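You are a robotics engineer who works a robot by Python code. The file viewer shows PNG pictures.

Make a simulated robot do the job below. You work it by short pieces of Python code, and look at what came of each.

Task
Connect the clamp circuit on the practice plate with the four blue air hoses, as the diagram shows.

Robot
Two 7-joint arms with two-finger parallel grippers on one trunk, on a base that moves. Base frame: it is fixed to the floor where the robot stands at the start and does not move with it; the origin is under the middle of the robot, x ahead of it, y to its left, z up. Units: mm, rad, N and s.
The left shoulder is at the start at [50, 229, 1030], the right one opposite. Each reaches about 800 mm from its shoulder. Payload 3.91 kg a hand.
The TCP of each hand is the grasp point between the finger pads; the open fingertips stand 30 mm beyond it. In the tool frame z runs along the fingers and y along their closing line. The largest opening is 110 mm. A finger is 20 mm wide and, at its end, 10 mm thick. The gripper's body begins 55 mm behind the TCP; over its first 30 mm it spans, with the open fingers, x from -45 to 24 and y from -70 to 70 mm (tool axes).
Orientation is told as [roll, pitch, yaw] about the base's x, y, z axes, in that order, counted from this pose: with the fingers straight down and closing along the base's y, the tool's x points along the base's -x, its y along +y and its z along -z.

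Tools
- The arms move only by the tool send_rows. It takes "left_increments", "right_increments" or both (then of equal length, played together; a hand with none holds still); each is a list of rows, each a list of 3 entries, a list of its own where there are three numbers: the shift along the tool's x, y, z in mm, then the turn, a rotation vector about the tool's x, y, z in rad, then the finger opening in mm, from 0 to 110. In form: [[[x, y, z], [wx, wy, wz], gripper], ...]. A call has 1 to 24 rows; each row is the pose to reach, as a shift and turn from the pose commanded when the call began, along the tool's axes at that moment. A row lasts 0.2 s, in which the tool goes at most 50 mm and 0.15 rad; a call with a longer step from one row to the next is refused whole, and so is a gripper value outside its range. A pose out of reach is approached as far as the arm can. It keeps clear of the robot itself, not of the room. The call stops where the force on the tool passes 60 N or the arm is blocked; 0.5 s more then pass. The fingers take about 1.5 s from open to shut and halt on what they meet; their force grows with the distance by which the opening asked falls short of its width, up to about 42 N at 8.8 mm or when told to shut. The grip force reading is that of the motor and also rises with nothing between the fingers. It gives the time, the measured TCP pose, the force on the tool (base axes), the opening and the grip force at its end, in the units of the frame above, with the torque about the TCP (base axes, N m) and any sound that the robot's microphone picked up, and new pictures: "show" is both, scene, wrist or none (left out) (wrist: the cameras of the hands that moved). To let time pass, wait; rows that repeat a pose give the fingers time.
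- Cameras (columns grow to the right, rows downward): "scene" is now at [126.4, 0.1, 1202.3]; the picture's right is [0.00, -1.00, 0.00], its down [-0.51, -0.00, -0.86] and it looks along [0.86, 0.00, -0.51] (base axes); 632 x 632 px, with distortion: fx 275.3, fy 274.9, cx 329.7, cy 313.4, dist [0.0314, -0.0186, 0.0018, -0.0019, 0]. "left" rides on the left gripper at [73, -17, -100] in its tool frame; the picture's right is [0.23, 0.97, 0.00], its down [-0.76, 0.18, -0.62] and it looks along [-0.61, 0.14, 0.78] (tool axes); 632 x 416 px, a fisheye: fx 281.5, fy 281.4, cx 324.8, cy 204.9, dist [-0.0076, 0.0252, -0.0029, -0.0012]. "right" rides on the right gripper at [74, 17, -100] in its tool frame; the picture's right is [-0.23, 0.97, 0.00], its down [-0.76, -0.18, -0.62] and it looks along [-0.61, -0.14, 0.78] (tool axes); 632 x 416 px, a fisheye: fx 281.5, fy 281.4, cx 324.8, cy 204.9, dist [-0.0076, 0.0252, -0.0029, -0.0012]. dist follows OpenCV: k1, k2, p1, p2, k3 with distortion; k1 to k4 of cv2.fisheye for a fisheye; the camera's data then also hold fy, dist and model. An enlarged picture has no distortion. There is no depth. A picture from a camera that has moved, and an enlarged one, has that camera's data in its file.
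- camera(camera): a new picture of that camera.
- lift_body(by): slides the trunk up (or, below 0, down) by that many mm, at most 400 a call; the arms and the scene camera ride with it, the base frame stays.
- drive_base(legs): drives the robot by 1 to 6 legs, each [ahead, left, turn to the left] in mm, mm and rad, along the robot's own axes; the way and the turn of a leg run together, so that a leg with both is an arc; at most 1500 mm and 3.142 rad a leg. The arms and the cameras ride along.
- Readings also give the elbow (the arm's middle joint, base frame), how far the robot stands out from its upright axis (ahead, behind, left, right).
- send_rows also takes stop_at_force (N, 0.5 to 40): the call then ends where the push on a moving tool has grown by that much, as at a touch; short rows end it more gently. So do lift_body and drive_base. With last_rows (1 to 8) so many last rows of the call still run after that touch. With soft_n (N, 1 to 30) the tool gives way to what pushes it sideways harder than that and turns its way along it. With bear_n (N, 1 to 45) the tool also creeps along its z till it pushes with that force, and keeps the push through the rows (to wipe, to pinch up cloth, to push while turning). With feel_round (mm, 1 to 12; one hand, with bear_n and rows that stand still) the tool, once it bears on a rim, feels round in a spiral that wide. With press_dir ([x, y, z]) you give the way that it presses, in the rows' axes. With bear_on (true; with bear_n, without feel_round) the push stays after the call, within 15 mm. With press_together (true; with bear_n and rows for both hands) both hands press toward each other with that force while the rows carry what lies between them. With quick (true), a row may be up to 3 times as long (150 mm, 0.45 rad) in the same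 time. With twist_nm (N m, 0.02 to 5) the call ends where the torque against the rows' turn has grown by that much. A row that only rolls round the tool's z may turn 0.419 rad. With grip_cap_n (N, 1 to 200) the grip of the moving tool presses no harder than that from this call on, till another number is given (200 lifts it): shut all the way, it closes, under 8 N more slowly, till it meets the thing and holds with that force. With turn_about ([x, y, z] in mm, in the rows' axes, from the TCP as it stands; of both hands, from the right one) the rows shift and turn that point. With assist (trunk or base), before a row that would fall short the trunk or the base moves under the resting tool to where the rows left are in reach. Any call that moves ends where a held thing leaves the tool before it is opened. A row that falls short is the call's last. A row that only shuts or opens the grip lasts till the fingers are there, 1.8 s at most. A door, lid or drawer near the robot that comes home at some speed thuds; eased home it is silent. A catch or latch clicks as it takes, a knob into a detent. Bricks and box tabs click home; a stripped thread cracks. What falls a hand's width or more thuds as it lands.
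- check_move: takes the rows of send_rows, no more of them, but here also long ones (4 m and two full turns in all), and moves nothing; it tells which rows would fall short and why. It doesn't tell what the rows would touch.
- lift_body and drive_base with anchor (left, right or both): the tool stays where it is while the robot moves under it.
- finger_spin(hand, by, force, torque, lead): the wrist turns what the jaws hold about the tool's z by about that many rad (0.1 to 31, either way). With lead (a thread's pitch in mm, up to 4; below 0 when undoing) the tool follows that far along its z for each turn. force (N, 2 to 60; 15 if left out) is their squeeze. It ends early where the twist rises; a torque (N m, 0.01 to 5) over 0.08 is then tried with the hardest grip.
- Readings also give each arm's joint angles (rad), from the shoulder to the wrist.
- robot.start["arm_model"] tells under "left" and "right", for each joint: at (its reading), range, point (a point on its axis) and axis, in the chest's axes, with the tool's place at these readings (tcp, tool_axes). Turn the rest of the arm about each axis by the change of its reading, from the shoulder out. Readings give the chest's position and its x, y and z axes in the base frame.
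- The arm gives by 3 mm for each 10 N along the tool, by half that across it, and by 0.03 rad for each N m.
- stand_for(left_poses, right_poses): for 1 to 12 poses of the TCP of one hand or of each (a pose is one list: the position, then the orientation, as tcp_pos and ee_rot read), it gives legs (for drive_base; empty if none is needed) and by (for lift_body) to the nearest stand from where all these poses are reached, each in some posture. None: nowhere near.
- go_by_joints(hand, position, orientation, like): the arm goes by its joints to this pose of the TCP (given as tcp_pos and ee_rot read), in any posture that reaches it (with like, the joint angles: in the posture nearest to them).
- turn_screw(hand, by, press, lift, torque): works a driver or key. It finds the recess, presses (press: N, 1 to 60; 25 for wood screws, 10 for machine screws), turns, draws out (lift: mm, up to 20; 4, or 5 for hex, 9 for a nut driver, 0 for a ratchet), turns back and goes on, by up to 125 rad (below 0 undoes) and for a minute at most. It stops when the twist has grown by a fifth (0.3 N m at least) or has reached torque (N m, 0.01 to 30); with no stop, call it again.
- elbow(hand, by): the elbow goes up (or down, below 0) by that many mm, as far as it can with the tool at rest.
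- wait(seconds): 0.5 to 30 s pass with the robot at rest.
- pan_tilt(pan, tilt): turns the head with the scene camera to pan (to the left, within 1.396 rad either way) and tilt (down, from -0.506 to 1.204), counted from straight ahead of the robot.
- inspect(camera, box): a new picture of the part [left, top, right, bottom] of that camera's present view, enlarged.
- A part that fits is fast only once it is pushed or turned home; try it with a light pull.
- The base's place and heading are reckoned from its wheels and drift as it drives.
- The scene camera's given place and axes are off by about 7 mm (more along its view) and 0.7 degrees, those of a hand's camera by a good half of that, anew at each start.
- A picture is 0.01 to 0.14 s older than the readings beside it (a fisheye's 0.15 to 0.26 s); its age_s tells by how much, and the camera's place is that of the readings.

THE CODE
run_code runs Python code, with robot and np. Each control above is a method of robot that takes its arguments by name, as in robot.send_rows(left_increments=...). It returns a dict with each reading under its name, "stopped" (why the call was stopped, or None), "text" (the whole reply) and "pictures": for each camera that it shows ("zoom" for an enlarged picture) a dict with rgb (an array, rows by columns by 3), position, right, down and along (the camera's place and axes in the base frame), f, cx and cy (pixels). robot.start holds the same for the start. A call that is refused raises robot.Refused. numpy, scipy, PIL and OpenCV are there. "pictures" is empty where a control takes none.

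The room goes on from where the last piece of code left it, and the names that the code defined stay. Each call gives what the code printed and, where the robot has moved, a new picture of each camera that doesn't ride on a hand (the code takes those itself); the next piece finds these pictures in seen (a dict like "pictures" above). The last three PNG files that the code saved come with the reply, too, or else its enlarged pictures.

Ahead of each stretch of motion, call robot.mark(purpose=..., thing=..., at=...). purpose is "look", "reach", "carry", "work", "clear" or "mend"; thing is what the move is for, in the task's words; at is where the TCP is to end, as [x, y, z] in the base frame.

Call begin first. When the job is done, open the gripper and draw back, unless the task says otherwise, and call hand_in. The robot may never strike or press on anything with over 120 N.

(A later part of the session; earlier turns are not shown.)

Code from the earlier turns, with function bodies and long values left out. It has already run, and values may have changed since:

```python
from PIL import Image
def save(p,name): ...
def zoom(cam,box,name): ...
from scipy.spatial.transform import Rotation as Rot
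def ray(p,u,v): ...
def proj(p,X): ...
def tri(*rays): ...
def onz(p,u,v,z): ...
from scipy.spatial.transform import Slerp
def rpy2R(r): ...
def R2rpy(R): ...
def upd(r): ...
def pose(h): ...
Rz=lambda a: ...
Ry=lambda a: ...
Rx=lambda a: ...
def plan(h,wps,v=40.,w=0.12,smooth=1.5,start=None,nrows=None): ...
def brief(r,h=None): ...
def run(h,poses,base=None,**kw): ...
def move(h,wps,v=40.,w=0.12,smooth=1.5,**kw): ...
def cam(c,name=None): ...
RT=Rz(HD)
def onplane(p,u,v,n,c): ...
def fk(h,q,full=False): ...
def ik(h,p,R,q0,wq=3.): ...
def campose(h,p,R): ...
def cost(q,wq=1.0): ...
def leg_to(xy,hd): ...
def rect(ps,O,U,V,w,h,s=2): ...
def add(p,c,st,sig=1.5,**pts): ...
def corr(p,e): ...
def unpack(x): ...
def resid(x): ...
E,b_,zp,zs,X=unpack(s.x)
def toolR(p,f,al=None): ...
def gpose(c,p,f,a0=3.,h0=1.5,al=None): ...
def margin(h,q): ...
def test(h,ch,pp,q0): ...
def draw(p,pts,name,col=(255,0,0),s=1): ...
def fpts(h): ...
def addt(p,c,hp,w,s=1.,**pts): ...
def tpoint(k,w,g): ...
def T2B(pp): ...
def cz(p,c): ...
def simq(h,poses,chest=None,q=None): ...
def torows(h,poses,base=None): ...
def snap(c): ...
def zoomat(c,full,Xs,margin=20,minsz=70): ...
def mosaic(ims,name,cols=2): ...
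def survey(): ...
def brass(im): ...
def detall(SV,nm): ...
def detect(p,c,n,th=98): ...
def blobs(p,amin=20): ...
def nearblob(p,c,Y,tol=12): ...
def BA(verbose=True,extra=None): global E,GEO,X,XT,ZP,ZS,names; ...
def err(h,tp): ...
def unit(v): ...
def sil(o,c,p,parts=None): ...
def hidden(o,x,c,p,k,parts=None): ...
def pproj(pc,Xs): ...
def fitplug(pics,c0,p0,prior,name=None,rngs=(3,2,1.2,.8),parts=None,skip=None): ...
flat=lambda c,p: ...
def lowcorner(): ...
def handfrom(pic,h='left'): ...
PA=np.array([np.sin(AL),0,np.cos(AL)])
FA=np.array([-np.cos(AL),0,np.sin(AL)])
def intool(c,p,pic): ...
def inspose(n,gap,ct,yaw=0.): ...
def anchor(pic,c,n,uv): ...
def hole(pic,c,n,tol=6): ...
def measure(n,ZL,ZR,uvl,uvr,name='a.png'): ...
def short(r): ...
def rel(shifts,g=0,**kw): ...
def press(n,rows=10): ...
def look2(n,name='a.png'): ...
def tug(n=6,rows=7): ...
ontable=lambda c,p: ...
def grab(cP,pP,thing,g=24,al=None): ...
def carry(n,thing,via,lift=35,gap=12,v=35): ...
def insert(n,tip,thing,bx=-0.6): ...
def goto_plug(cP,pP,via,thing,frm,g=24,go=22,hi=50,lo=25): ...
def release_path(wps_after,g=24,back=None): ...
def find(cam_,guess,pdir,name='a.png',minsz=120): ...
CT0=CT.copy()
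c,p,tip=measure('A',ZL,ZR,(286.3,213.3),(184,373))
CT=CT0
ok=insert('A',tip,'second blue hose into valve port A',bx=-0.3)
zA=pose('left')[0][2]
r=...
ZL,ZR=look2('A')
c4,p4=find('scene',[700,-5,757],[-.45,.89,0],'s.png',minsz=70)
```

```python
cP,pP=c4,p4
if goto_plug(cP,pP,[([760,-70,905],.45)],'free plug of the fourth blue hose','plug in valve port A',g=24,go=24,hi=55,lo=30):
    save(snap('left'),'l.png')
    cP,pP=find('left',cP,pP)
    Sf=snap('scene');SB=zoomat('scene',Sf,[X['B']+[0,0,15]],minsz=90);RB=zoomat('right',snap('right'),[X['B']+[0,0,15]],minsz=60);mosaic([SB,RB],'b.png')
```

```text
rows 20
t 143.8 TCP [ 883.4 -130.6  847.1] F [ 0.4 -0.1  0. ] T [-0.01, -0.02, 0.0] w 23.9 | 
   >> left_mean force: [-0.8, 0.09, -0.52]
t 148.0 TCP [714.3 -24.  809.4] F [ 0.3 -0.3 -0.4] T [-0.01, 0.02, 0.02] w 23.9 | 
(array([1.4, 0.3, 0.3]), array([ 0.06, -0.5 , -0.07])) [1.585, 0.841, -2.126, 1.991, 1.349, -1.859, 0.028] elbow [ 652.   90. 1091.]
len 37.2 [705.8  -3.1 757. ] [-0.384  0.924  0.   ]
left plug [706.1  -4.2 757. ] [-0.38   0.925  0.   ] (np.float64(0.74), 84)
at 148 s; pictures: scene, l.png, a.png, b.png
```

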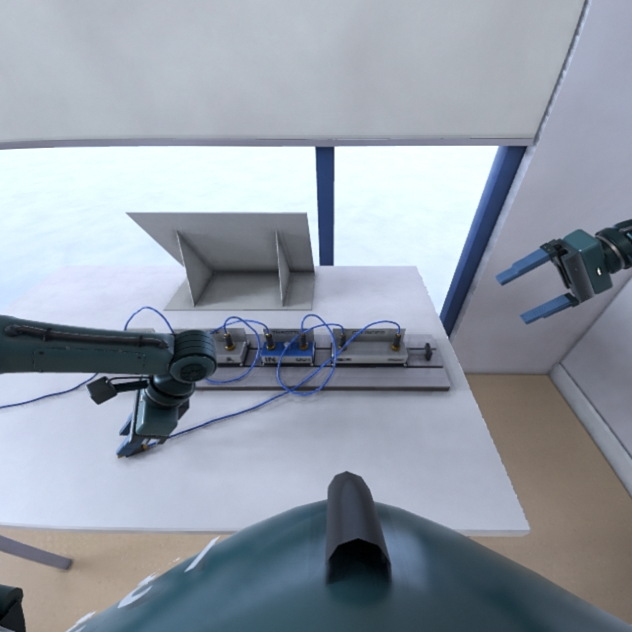

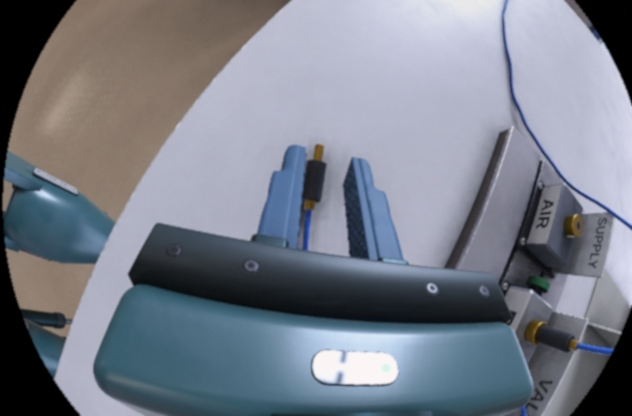

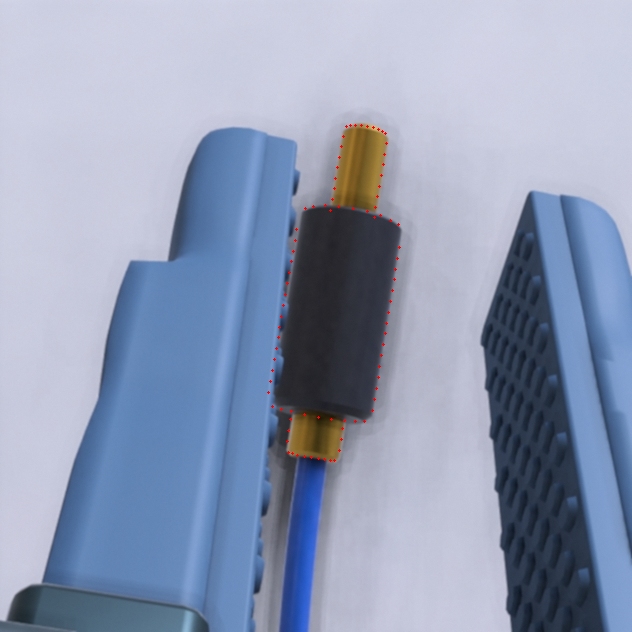

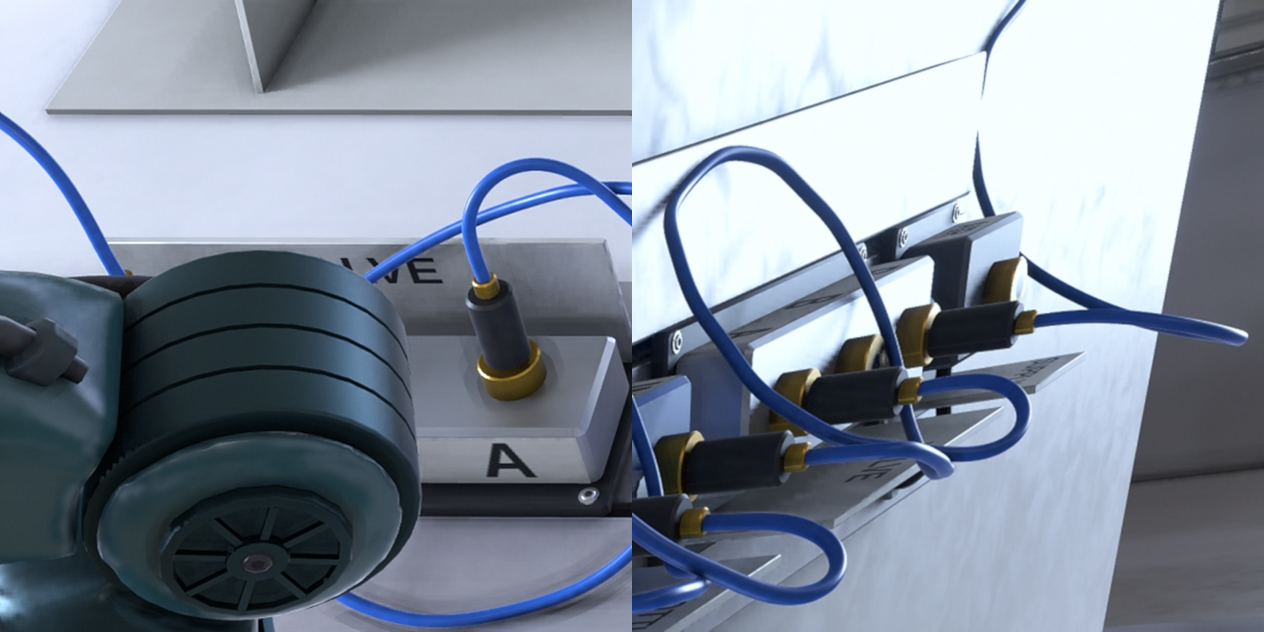

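```python
def carry2(n,thing,via,off,lift=30,gap=12,v=35):
    hp=inspose(n,gap,CT);hp=(hp[0]+RT@np.array(off,float),hp[1]);p0,R0_=pose('left');sl=Slerp([0,1],Rot.from_matrix([R0_,hp[1]]))
    wps=[(p0+[0,0,lift],sl(.04).as_matrix(),0,.7)]+[(RT@np.array(x,float),sl(t).as_matrix(),0) for x,t in via]+[(hp[0],hp[1],0)]
    pl=plan('left',wps,v=v,w=.125,smooth=2.5);print('rows',len(pl))
    ck=robot.check_move(left_increments=torows('left',pl if len(pl)<=24 else pl[1::2]+[pl[-1]]))
    if 'every row' not in ck['text']: print(ck['text']);return False
    robot.mark(purpose='carry',thing=thing,at=inspose(n,gap,CT)[0].tolist())
    r=run('left',pl);short(r);print(err('left',hp),r['left_joint angles']);return not r['stopped']
cP[2]=757.0
if grab(cP,pP,'free plug of the fourth blue hose',g=24):
    if carry2('B','fourth blue hose to valve port B',[([750,-65,865],.55)],[-50,0,15]):
        FL=snap('left');save(FL,'l.png')
        ZL=zoomat('left',FL,[X['B']+[0,0,10]],minsz=170);ZR=zoomat('right',snap('right'),[X['B']+[0,0,15]],minsz=60);mosaic([ZL,ZR],'a.png')
```

```text
t 150.6 TCP [712.9 -25.5 778.2] F [ 0.1  0.2 -0.2] T [0.02, 0.04, 0.03] w 23.9 | stopped in row 9 (left hand): the force on the tool changed by as much
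t 151.2 TCP [712.9 -25.5 778.2] F [0.5 0.4 0.4] T [0.01, -0.01, 0.01] w 12.4 | 
   >> left_mean force: [-0.03, 0.3, 0.05]
a0 1.0 h0 -0.7 y 1.1 tilt -0.1 yaw -0.4 (np.float64(0.82), 50)
rows 19
t 155.5 TCP [835.1 -75.5 884.4] F [-0.6 -0.1  0.2] T [-0.01, 0.04, 0.01] w 12.4 | 
(array([1.2, 0.5, 0.8]), array([-0.16, -0.15,  0.07])) [1.484, 1.306, -1.806, 2.302, 0.552, -1.028, 1.335]
at 155 s; pictures: scene, g.png, l.png, a.png
```

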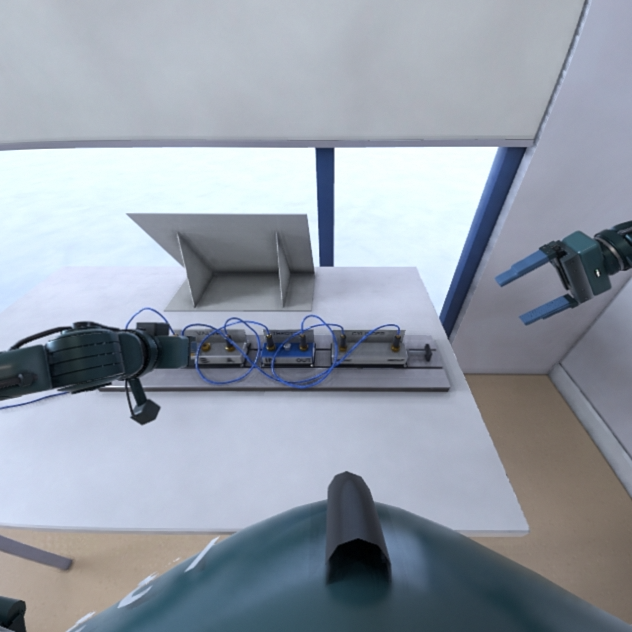

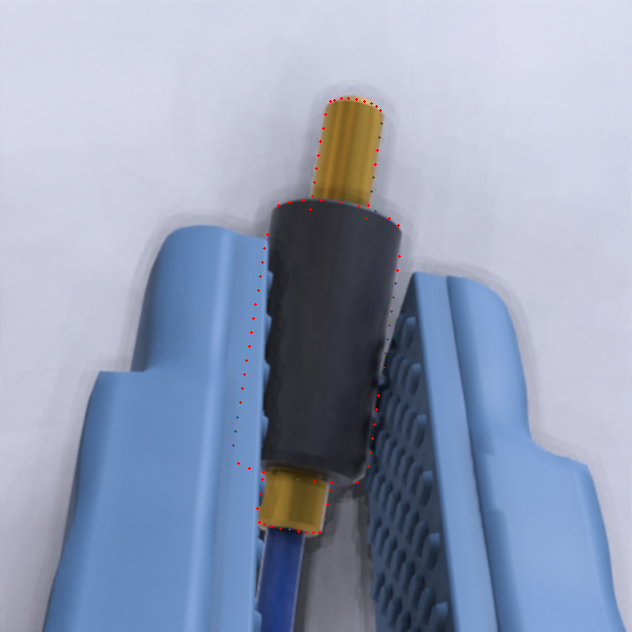

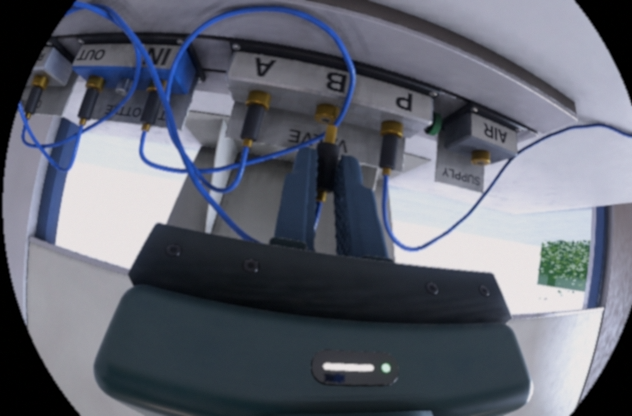

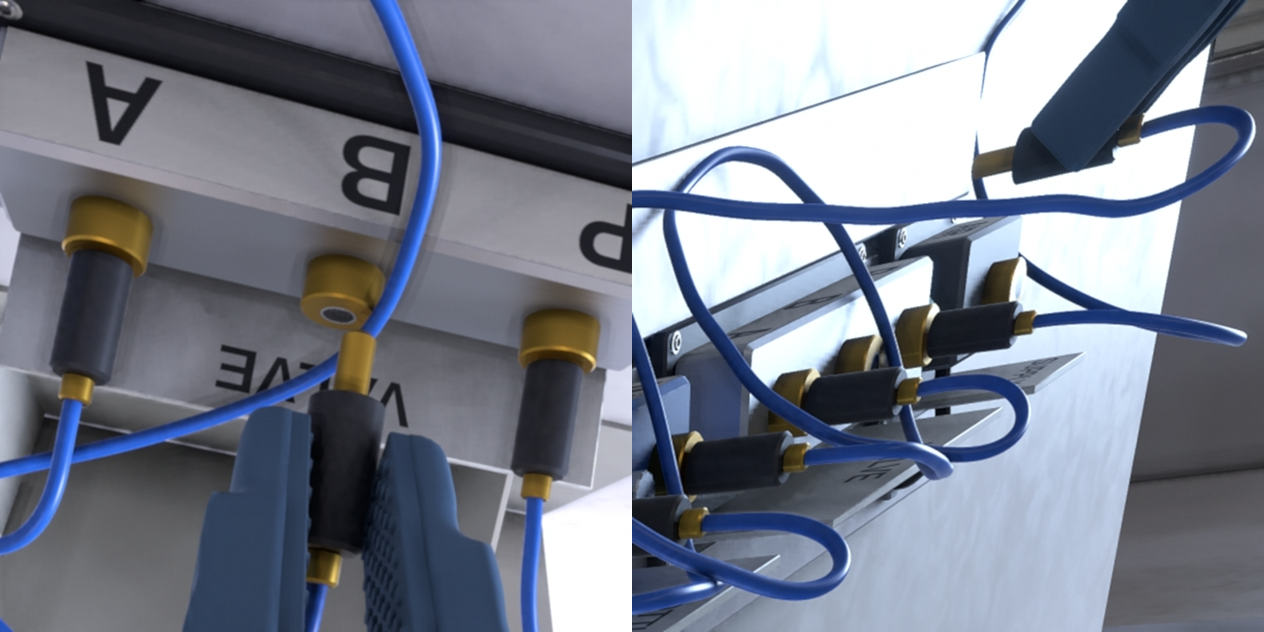

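```python
from scipy.interpolate import splprep,splev
def curve(pts,n=300):
    t,u=splprep(np.array(pts,float).T,s=0,k=2);return np.array(splev(np.linspace(0,1,n),t)).T
cl=curve([(383,0),(412,70),(431,140),(422,220),(396,290),(372,328),(330,368),(260,400),(170,432),(80,452),(0,469)])
cr=[(108,154),(150,170),(190,212),(222,260),(250,315),(263,355),(275,415),(283,438)]
a,_=anchor(ZL,'left','B',(338,315));pa=cz(a,'left');pb=cz(ZR,'right')
ra=[ray(pa,*uv) for uv in cl]
for uv in curve(cr,15):
    rb=ray(pb,*uv);res=[tri(x,rb) for x in ra];j=int(np.argmin([x[1][0] for x in res]))
    print(uv.round(),cl[j].round(),(RT.T@(res[j][0]-X['B'])).round(1),round(res[j][1][0],2))
SB=zoomat('scene',snap('scene'),[X['B']+[0,0,15]],minsz=80);save(SB,'s.png')
P,R=handfrom(a)
c,p,q=fitplug([(a,'left'),(ZR,'right')],P+R@CT,R@PA,lambda c,p:[],'a.png',skip=lambda a,k:k==0 and a<9)
tip=c+25.6*p;print('tip-hole',(RT.T@(tip-X['B'])).round(2),'dir deg',np.degrees(RT.T@p)[:2].round(1),q,intool(c,p,a)[2])
```

```text
[108. 154.] [383.   0.] [-63.2  -9.5 -38.5] 7.89
[133. 161.] [383.   0.] [-62.1  -8.4 -34.2] 3.7
[154. 173.] [386.   7.] [-59.5  -6.6 -30.6] 0.06
[172. 190.] [408.  60.] [-53.4  -0.4 -26.7] 0.05
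[188. 210.] [425. 108.] [-46.7   5.1 -23.1] 0.05
[203. 230.] [432. 153.] [-39.9   9.  -19.2] 0.11
[216. 251.] [427. 196.] [-32.9  10.7 -14.6] 0.03
[229. 272.] [419. 233.] [-26.   11.4 -10.1] 0.08
[241. 295.] [406. 268.] [-19.   11.1  -5.4] 0.01
[251. 317.] [391. 300.] [-11.9  10.   -1. ] 0.02
[259. 341.] [373. 327.] [-4.8  8.   3.2] 0.01
[265. 365.] [350. 352.] [2.2 4.6 7.2] 0.07
[269. 390.] [325. 372.] [ 9.1 -0.  10.9] 0.03
[275. 414.] [279. 393.] [15.1 -9.8 16.6] 0.04
[283. 438.] [213. 418.] [ 20.  -24.8  24.9] 0.0
tip-hole [-48.75  -0.79  25.41] dir deg [-0.2 -5.2] (np.float64(0.65), 82) a0 0.9 h0 0.1 y 3.0 tilt 0.3 yaw -5.1
at 155 s; pictures: s.png, a.png
```

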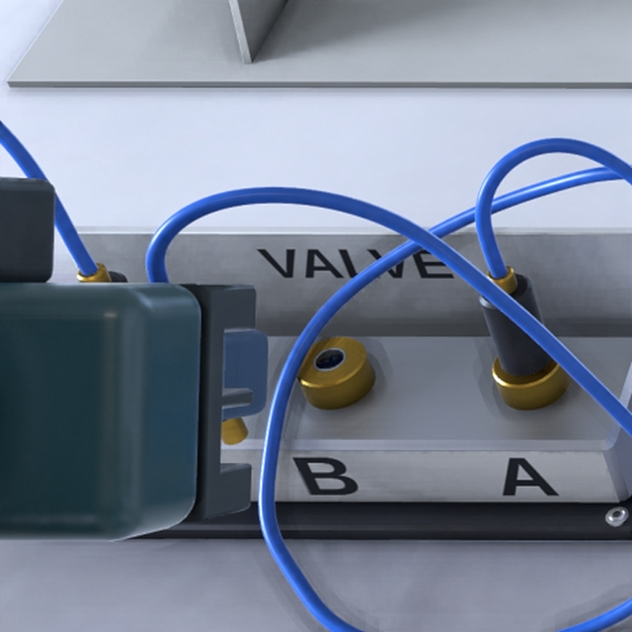

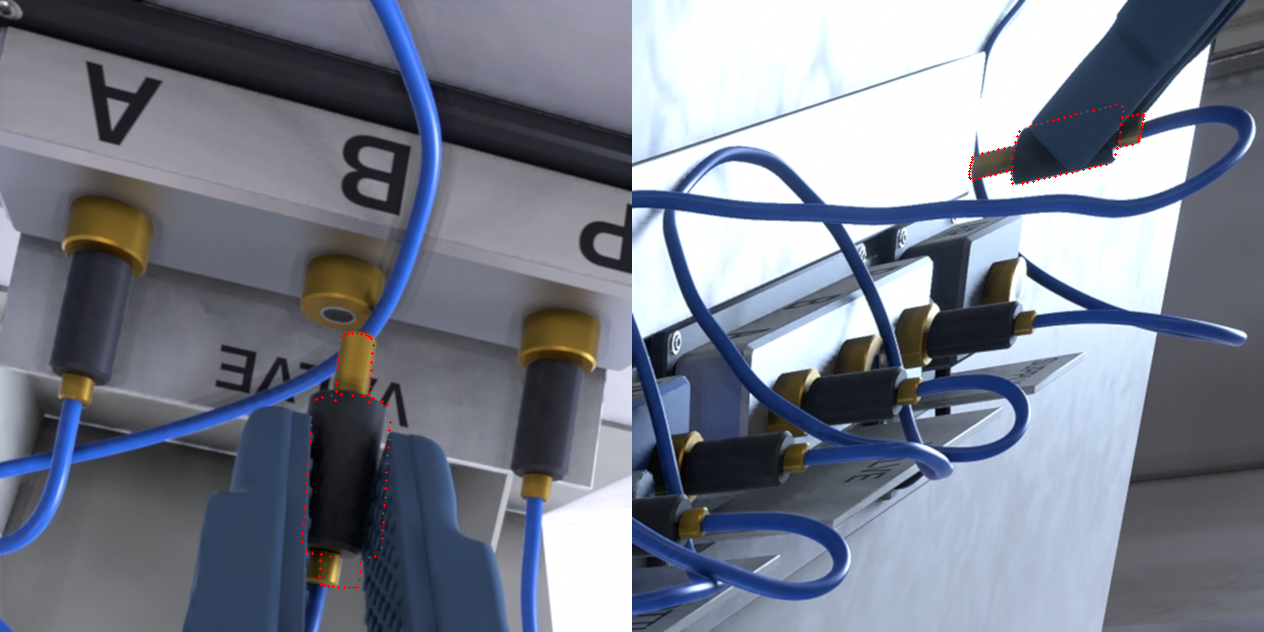

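```python
t0=RT.T@(tip-X['B']);p0,R0_=pose('left')
def tipat(x): return p0+RT@(np.array(x,float)-t0)
wps=[(tipat([-38,-5,0]),R0_,0),(tipat([-36,-4,-20]),R0_,0),(tipat([-38,42,-21]),R0_,0,.8),(tipat([-38,40,0]),R0_,0),(tipat([-25,12,22]),R0_,0),(tipat([-6,-3,20]),R0_,0)]
pl=plan('left',wps,v=10,smooth=1.2);print(len(pl))
robot.mark(purpose='work',thing='loop of the second blue hose off valve port B',at=wps[-1][0].tolist())
r=run('left',pl,stop_at_force=8.);short(r)
FL=snap('left');save(FL,'l.png')
ZL=zoomat('left',FL,[X['B']+[0,0,5]],minsz=150);ZR=zoomat('right',snap('right'),[X['B']+[0,0,15]],minsz=60);mosaic([ZL,ZR],'a.png')
SB=zoomat('scene',snap('scene'),[X['B']+[0,0,15]],minsz=80);save(SB,'s.png')
```

```text
21
t 162.7 TCP [878.  -75.7 876.3] F [-0.5  0.5 -0.9] T [0.01, -0.03, 0.01] w 12.4 |
at 163 s; pictures: scene, l.png, a.png, s.png
```

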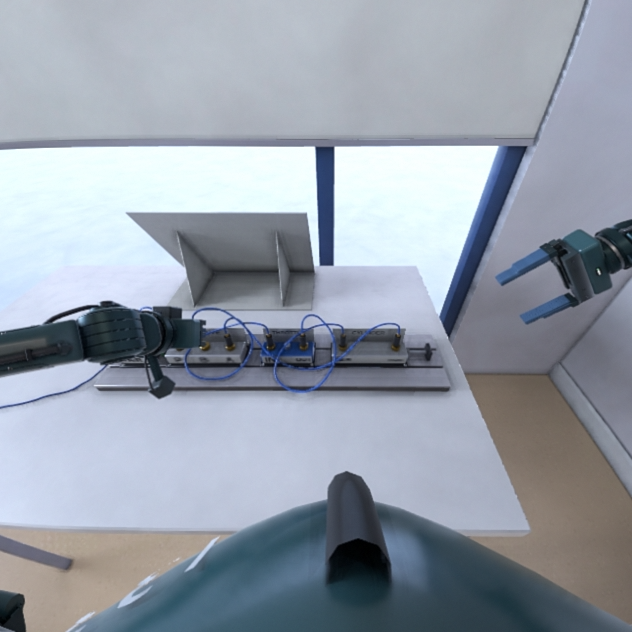

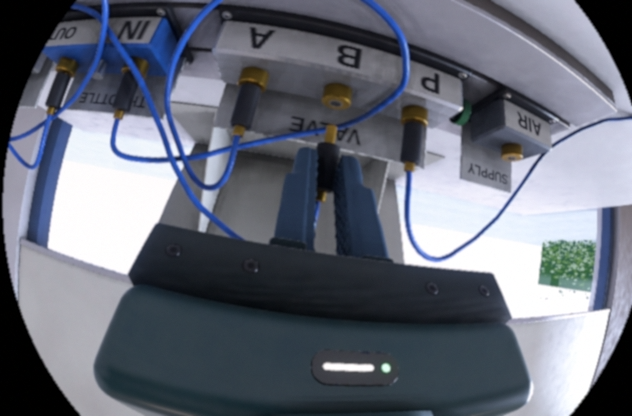

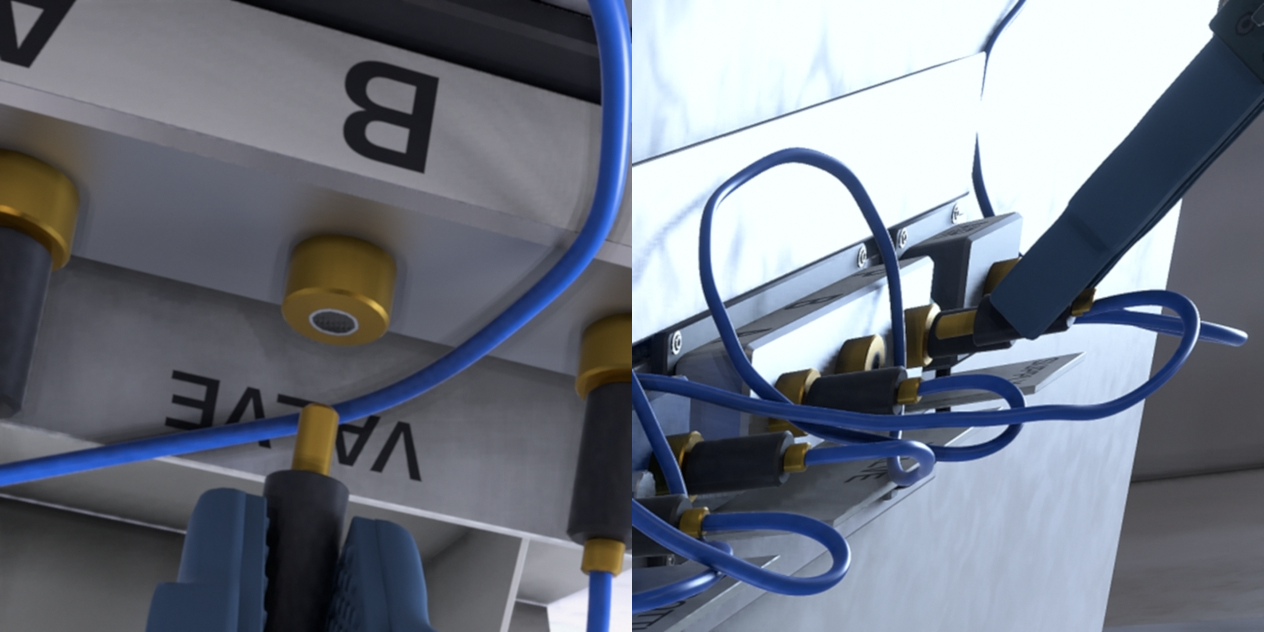

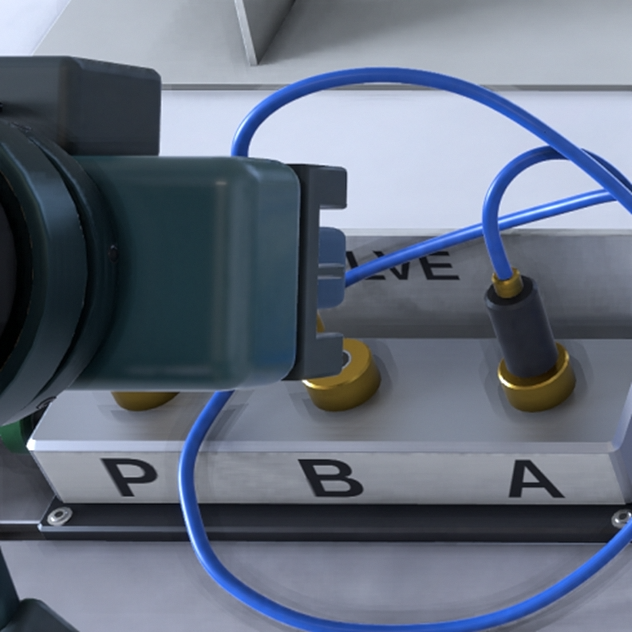

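```python
cl=curve([(605,0),(616,100),(611,200),(580,255),(520,315),(450,365),(380,400),(300,422),(200,440),(100,458),(0,476)])
cr=[(200,163),(235,198),(255,245),(264,295),(267,340),(266,365),(265,440),(266,465)]
a,_=anchor(ZL,'left','B',(333,323));pa=cz(a,'left');pb=cz(ZR,'right')
ra=[ray(pa,*uv) for uv in cl]
for uv in curve(cr,15):
    rb=ray(pb,*uv);res=[tri(x,rb) for x in ra];j=int(np.argmin([x[1][0] for x in res]))
    print(uv.round(),cl[j].round(),(RT.T@(res[j][0]-X['B'])).round(1),round(res[j][1][0],2))
ZR2=zoomat('right',snap('right'),[X['B']+[0,0,25]],minsz=42);print(proj(cz(ZR2,'right'),X['B']))
draw(cz(ZR2,'right'),[X['B']+RT@np.array([9.3*np.cos(t),9.3*np.sin(t),0]) for t in np.arange(0,6.28,.8)]+[X['B']],'b.png',s=1.5)
```

```text
[200. 163.] [605.   0.] [-56.1  19.4 -23.3] 2.9
[218. 178.] [608.  21.] [-52.6  21.5 -20. ] 0.08
[233. 195.] [616.  93.] [-46.5  26.3 -16.2] 0.06
[244. 215.] [618. 151.] [-39.9  30.4 -13.4] 0.0
[252. 237.] [611. 201.] [-33.   33.2 -11. ] 0.0
[258. 259.] [588. 244.] [-26.2  33.4  -8.3] 0.05
[262. 282.] [560. 279.] [-19.5  32.1  -5.9] 0.04
[265. 304.] [526. 310.] [-12.9  29.6  -3.4] 0.03
[267. 327.] [493. 336.] [-6.3 26.7 -1.1] 0.04
[267. 350.] [461. 358.] [ 0.2 23.4  0.8] 0.03
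[266. 373.] [427. 378.] [ 6.6 19.5  2.6] 0.05
[265. 396.] [389. 396.] [12.8 14.3  4.8] 0.01
[265. 419.] [326. 416.] [18.2  3.9  9. ] 0.03
[265. 442.] [216. 437.] [ 22.  -15.7  16.2] 0.01
[266. 465.] [ 92. 459.] [ 25.  -37.8  24.6] 0.0
[187.049 364.768]
at 163 s; pictures: b.png
```

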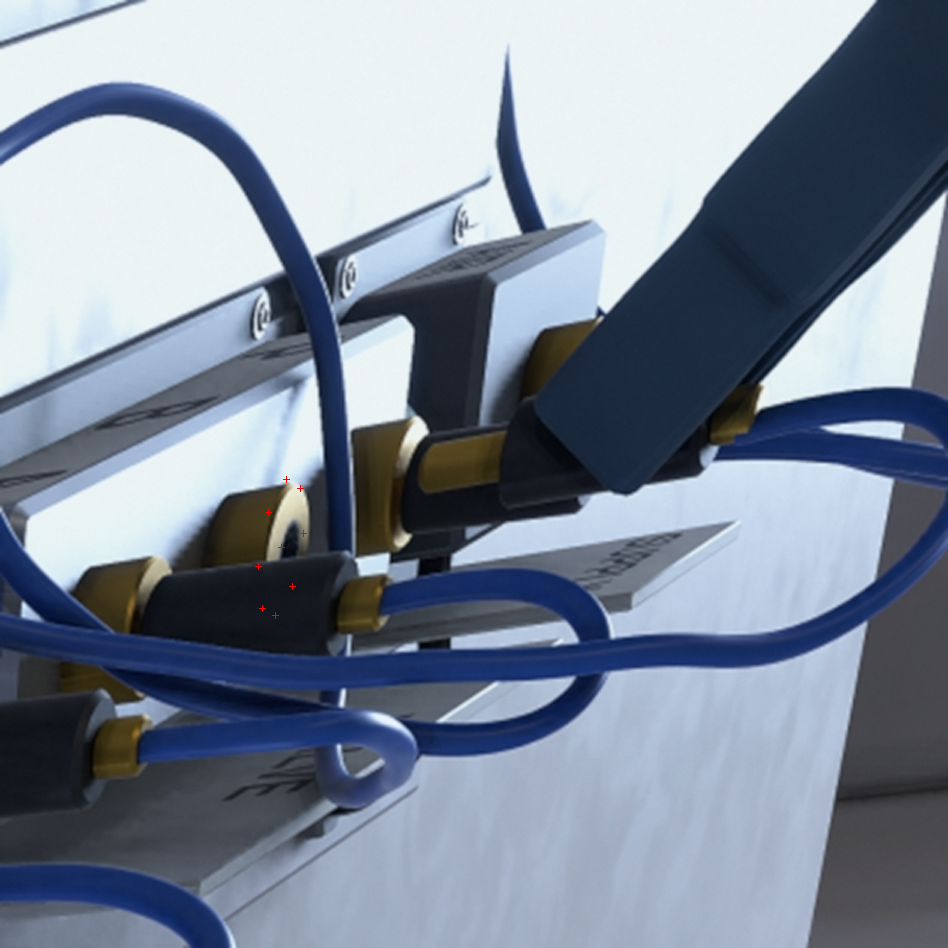

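```python
def measure(n,ZL,ZR,uvl,uvr,name='a.png',a0=1.,h0=0.):
    a,s1=anchor(ZL,'left',n,uvl);b,s2=anchor(ZR,'right',n,uvr);print('shifts',(RT.T@s1).round(1),(RT.T@s2).round(1))
    P,R=handfrom(a);ct=np.array([0,0,30])-a0*PA+h0*FA;ct[1]=1.0
    pri=lambda c,p:[(R.T@p)[1]/.01]*4+[((R.T@(c-P))[1]-1.)/.3]*4
    c,p,q=fitplug([(a,'left'),(b,'right')],P+R@ct,R@PA,pri,name,rngs=(2,1.2,.8,.6),skip=lambda a,k:k==0 and a<9)
    tip=c+25.6*p
    print('tip-hole',(RT.T@(tip-X[n])).round(2),'dir deg',np.degrees(RT.T@p)[:2].round(1),q,intool(c,p,a)[2])
    return c,p,tip
c,p,tip=measure('B',ZL,ZR2,(333,323),(192.3,366))
```

```text
shifts [ 0.9 -2.4  1.1] [-0.5 -0.3 -1.1]
tip-hole [-7.67 -0.72 19.57] dir deg [ 0.2 -0.1] (np.float64(0.83), 83) a0 1.2 h0 -1.3 y 1.0 tilt -0.1 yaw -0.0
at 163 s; pictures: a.png
```

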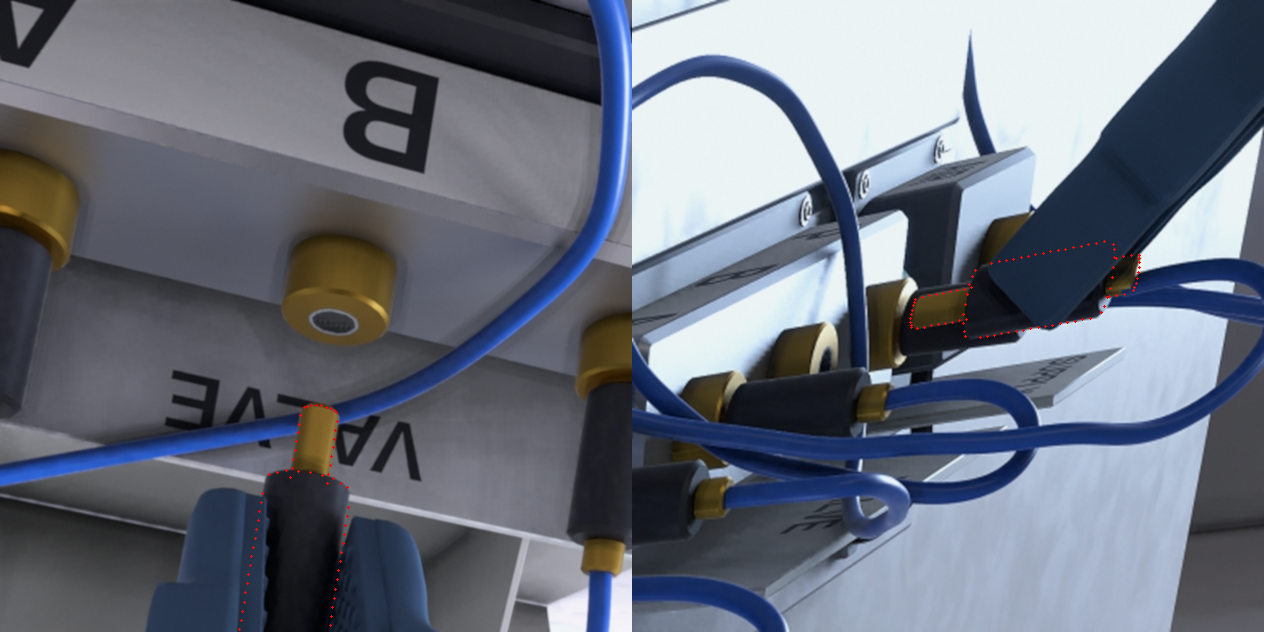

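```python
def insert(n,tip,thing,bx=-0.4):
    d=-(RT.T@(tip-X[n]));d[0]+=bx;gap=-d[2]
    p0=pose('left')[0]
    robot.mark(purpose='work',thing=thing,at=(p0+RT@d-[0,0,11]).tolist())
    zs=[-gap*.22,-gap*.5,-gap*.75,-gap+1.5]+[-gap-x for x in(.3,1.8,3.3,4.8,6.3,7.5)];ks=[.55,.95]+[1]*8
    r=rel([[d[0]*k,d[1]*k,z] for z,k in zip(zs,ks)],stop_at_force=12);short(r)
    depth=p0[2]-pose('left')[0][2]-gap;print('depth',round(depth,1))
    if depth<2.5: return False
    r=press(28,9);snapd='snap' in r['text'];zA=pose('left')[0][2]
    if not snapd: return False
    r=tug();print('rise',round(pose('left')[0][2]-zA,1))
    return r['left_wrist_force'][2]<-3.5
ok=insert('B',tip,'fourth blue hose into valve port B');print(ok)
ZL,ZR=look2('B')
save(snap('left'),'l.png')
```

```text
t 165.6 TCP [883.2 -76.9 858. ] F [0.5 0.8 2.4] T [0.04, -0.02, 0.02] w 12.4 | stopped in row 10 (left hand): the force on the tool changed by as muc
depth -1.3
False
at 166 s; pictures: scene, a.png, l.png
```

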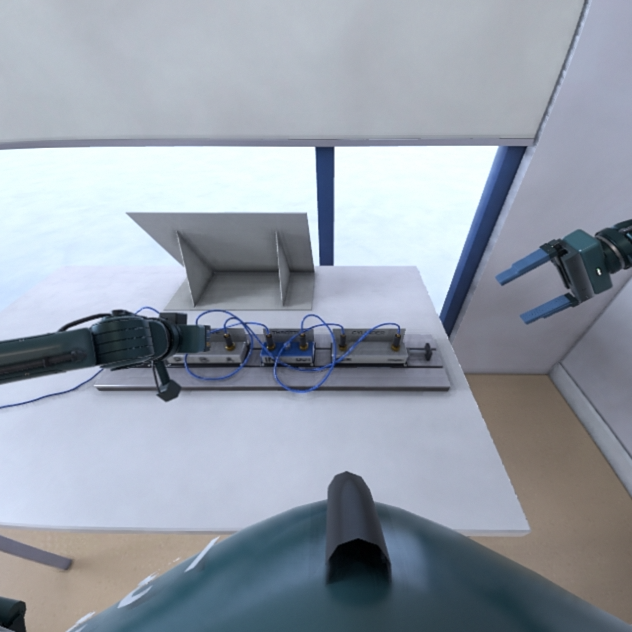

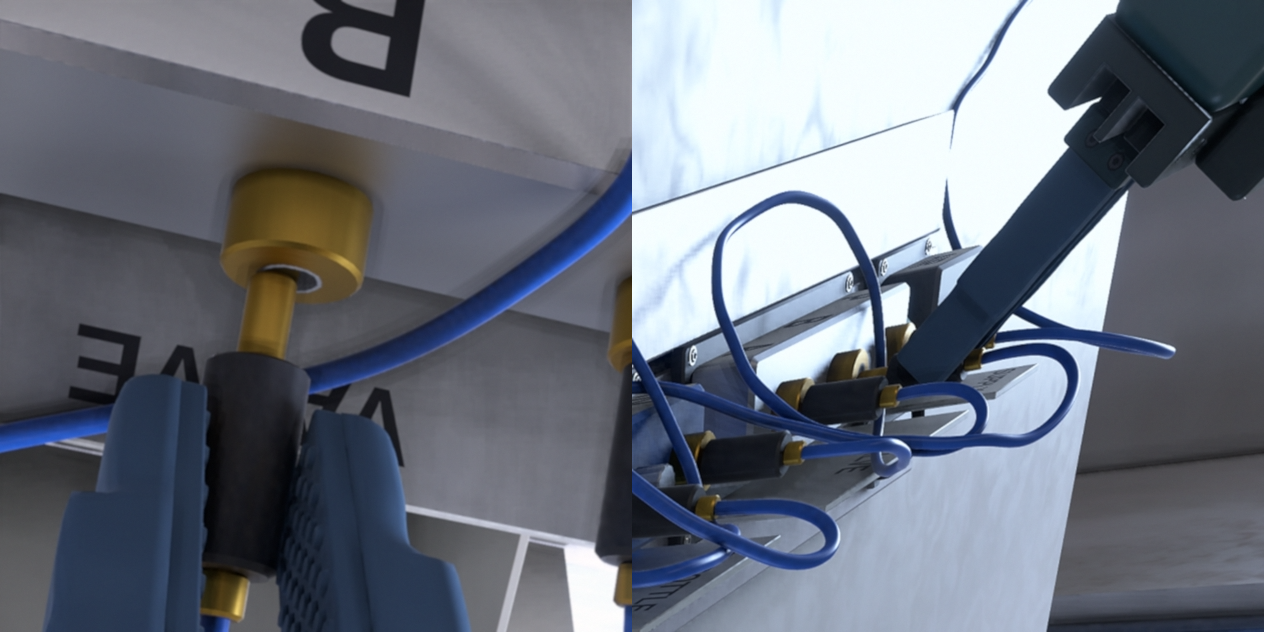

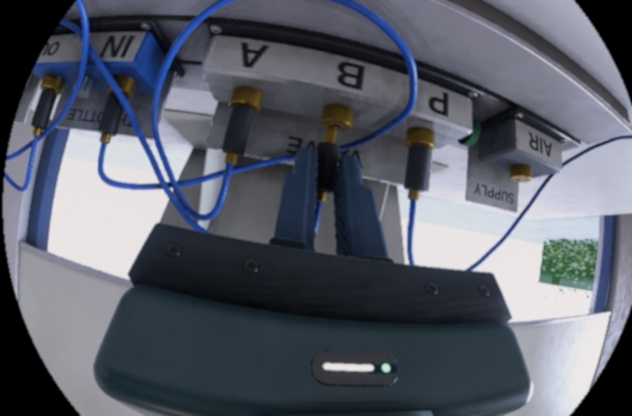

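```python
Z2=robot.inspect(camera='left',box=[300,90,370,160])['pictures']['zoom']
Image.fromarray(Z2['rgb']).resize((948,948),Image.BICUBIC).save('b.png')
a,s1=anchor(ZL,'left','B',(292,278));print((RT.T@s1).round(1))
P,R=handfrom(a);ct=np.array([0,0,30])-1.2*PA-0.7*FA;ct[1]=1.0
pri=lambda c,p:[(R.T@p)[1]/.01]*4+[((R.T@(c-P))[1]-1.)/.3]*4+[((R.T@(c-P)-ct)@FA)/.3]*4+[(R.T@p)@FA/.01]*4
c,p,q=fitplug([(a,'left')],P+R@ct,R@PA,pri,'a.png',rngs=(2,1.2,.8,.6),skip=lambda a,k:k==0 and a<9 or a>24)
tip=c+25.6*p;print('tip-hole',(RT.T@(tip-X['B'])).round(2),'dir deg',np.degrees(RT.T@p)[:2].round(1),q,intool(c,p,a)[2])
o,d=ray(cz(a,'left'),*pproj(cz(a,'left'),tip)[0]);print('tip on rim plane',RT.T@(o+d*(X['B'][2]-o[2])/d[2]-X['B']))
```

```text
[ 0.5 -1.5  0.8]
tip-hole [ 1.02 -2.31  0.46] dir deg [ 0.6 -0.1] (np.float64(0.89), 54) a0 0.8 h0 -0.7 y 1.0 tilt 0.0 yaw 0.1
tip on rim plane [ 2.176 -2.159  0.   ]
at 166 s; pictures: b.png, a.png
```

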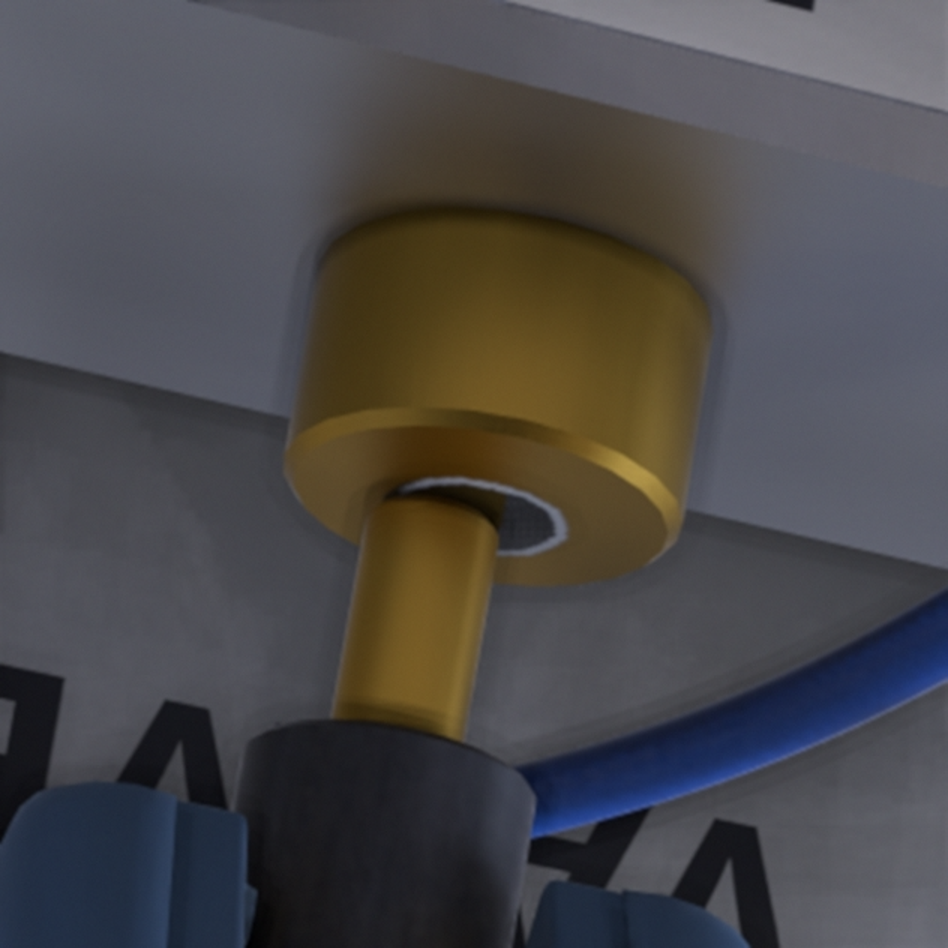

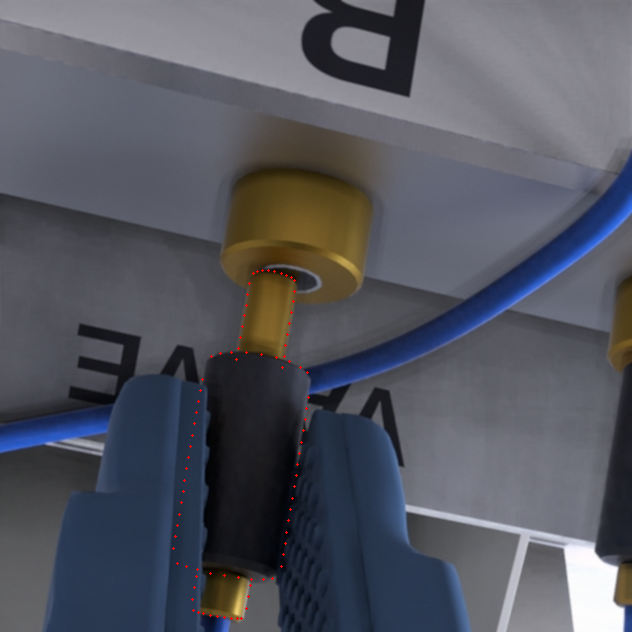

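```python
robot.mark(purpose='mend',thing='fourth blue hose over valve port B',at=(pose('left')[0]+RT@np.array([-1.2,2.3,2])).tolist())
r=rel([[0,0,2],[-1.2,2.3,2.5]]);short(r)
def measureL(n,uv,a0=1.,h0=0.,name='a.png'):
    a,s1=anchor(ZL,'left',n,uv)
    P,R=handfrom(a);ct=np.array([0,0,30])-a0*PA+h0*FA;ct[1]=1.0
    pri=lambda c,p:[(R.T@p)[1]/.01]*4+[((R.T@(c-P))[1]-1.)/.3]*4+[((R.T@(c-P)-ct)@FA)/.3]*4+[(R.T@p)@FA/.01]*4
    c,p,q=fitplug([(a,'left')],P+R@ct,R@PA,pri,name,rngs=(2,1.2,.8,.6),skip=lambda a,k:k==0 and a<9 or a>24)
    tip=c+25.6*p;print('shift',(RT.T@s1).round(1),'tip-hole',(RT.T@(tip-X[n])).round(2),q,intool(c,p,a)[2]);return tip
ZL,ZR=look2('B','b.png')
```

```text
t 166.4 TCP [882.9 -75.4 859.8] F [ 0.  -0.3  0.5] T [0.02, 0.01, 0.0] w 12.4 |
at 166 s; pictures: scene, b.png
```

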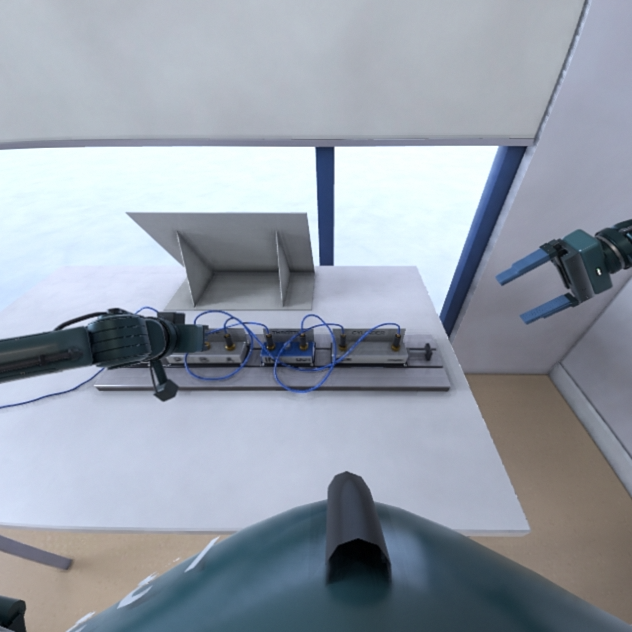

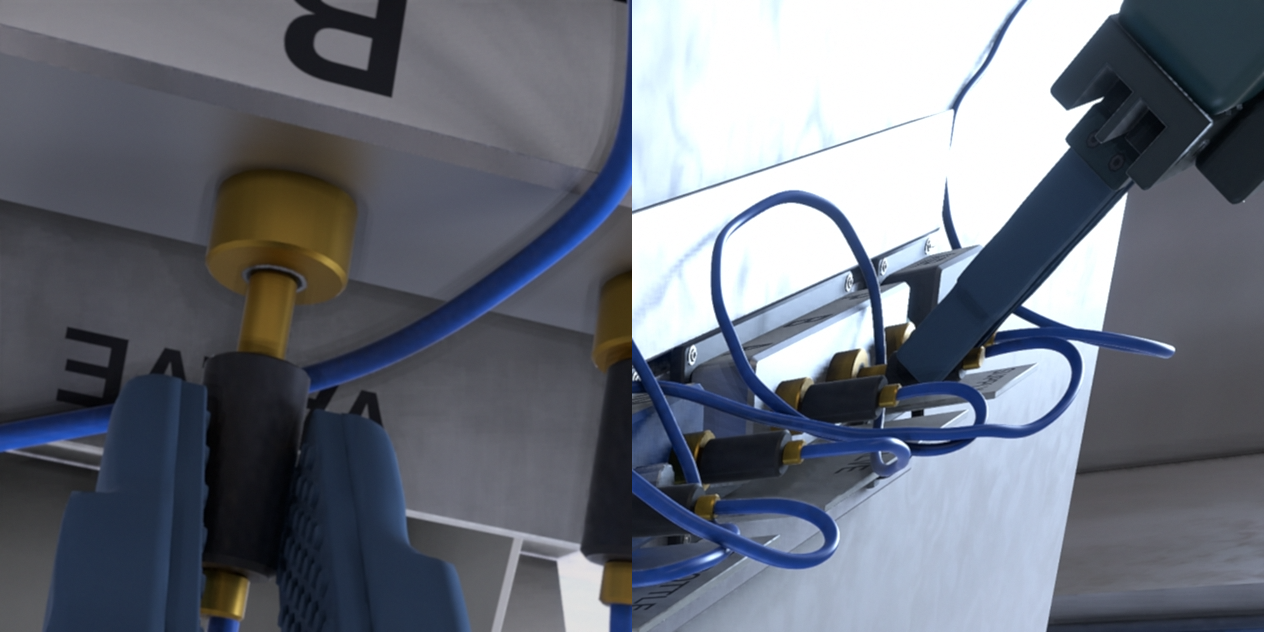

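```python
p0=pose('left')[0]
robot.mark(purpose='work',thing='fourth blue hose into valve port B',at=(p0-[0,0,12]).tolist())
r=rel([[-0.2,0.4,-z] for z in(1,2.5,4,5.5,7,8.5)],stop_at_force=12);short(r)
dz=p0[2]-pose('left')[0][2];print(dz)
if dz>3.5:
    r=press(28,9);zA=pose('left')[0][2]
    if 'snap' in r['text']:
        r=tug();print('rise',round(pose('left')[0][2]-zA,1))
ZL,ZR=look2('B')
save(snap('left'),'l.png')
```

```text
t 168.0 TCP [882.1 -74.6 854.4] F [-0.3 -1.6  4.7] T [-0.02, -0.1, -0.02] w 12.4 | 
5.399999999999977
t 170.0 TCP [883.2 -75.2 845.5] F [-6.6  1.7 27.8] T [0.03, -0.29, 0.03] w 12.4 | 
   >> left_mean force: [-4.29, -0.39, 19.82]
   >> heard: snap
t 171.8 TCP [883.7 -73.8 846.5] F [ 1.7 -3.1 -5.2] T [-0.16, -0.04, -0.05] w 12.4 | 
   >> left_mean force: [1.21, -1.65, 0.78]
rise 1.0
at 172 s; pictures: scene, a.png, l.png
```

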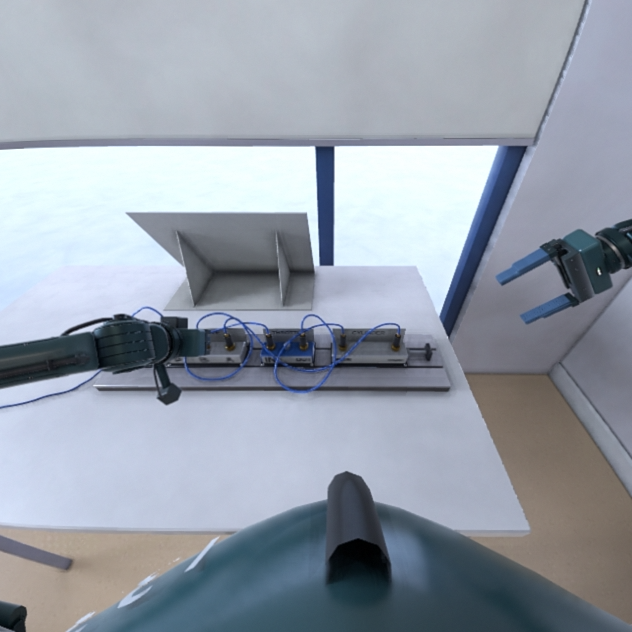

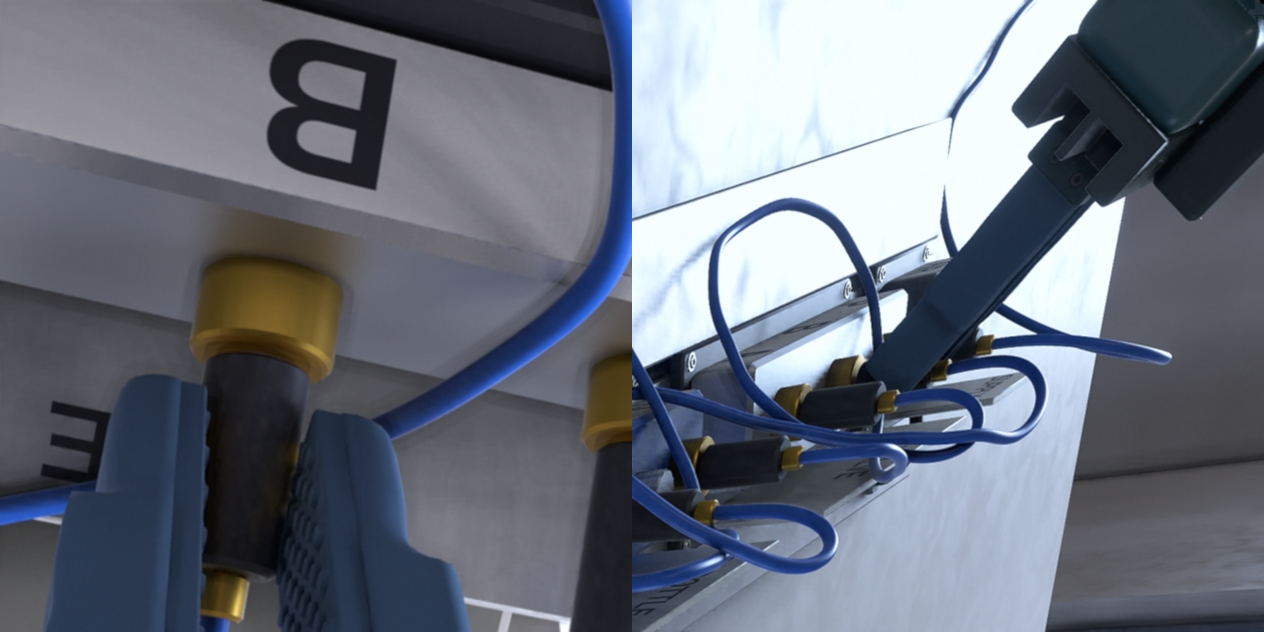

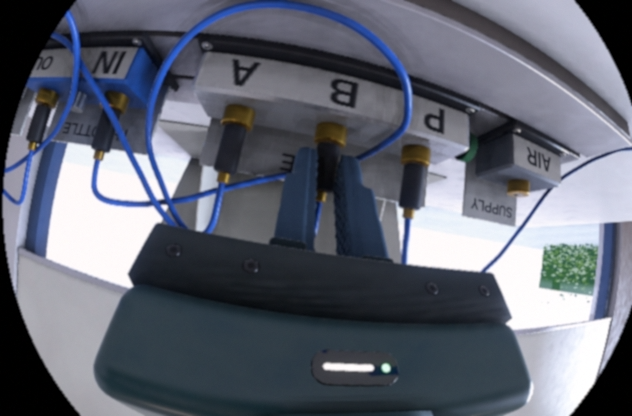

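```python
cP=np.array([789,432,757.]);pP=unit([0,1,0])
if goto_plug(cP,pP,[([785,70,935],.25),([780,290,885],.8)],'free plug of the first blue hose','plug in valve port B',g=24,go=24,hi=55,lo=30):
    save(snap('left'),'l.png')
    cP,pP=find('left',cP,pP)
    save(zoom('scene',[100,290,260,420],'s.png'),'s.png')
```

```text
rows 22
t 172.8 TCP [883.6 -73.5 846.4] F [ 0.4 -0.2  0.2] T [0.01, -0.02, -0.01] w 23.9 | 
   >> left_mean force: [-0.13, 0.04, 0.06]
t 177.5 TCP [786.2 411.5 816.4] F [ 0.3 -0.3 -0.5] T [-0.01, 0.0, -0.01] w 23.9 | 
(array([-2.8, -1.3,  7.3]), array([0.32, 0.  , 0.28])) [1.363, 1.274, -1.862, 0.955, 0.925, -1.021, -1.485] elbow [ 538.  159. 1066.]
len 37.1 [786.5 432.8 757. ] [0.01 1.   0.  ]
left plug [786.8 432.3 754.2] [0.011 1.    0.   ] (np.float64(0.74), 85)
at 177 s; pictures: scene, l.png, a.png, s.png
```

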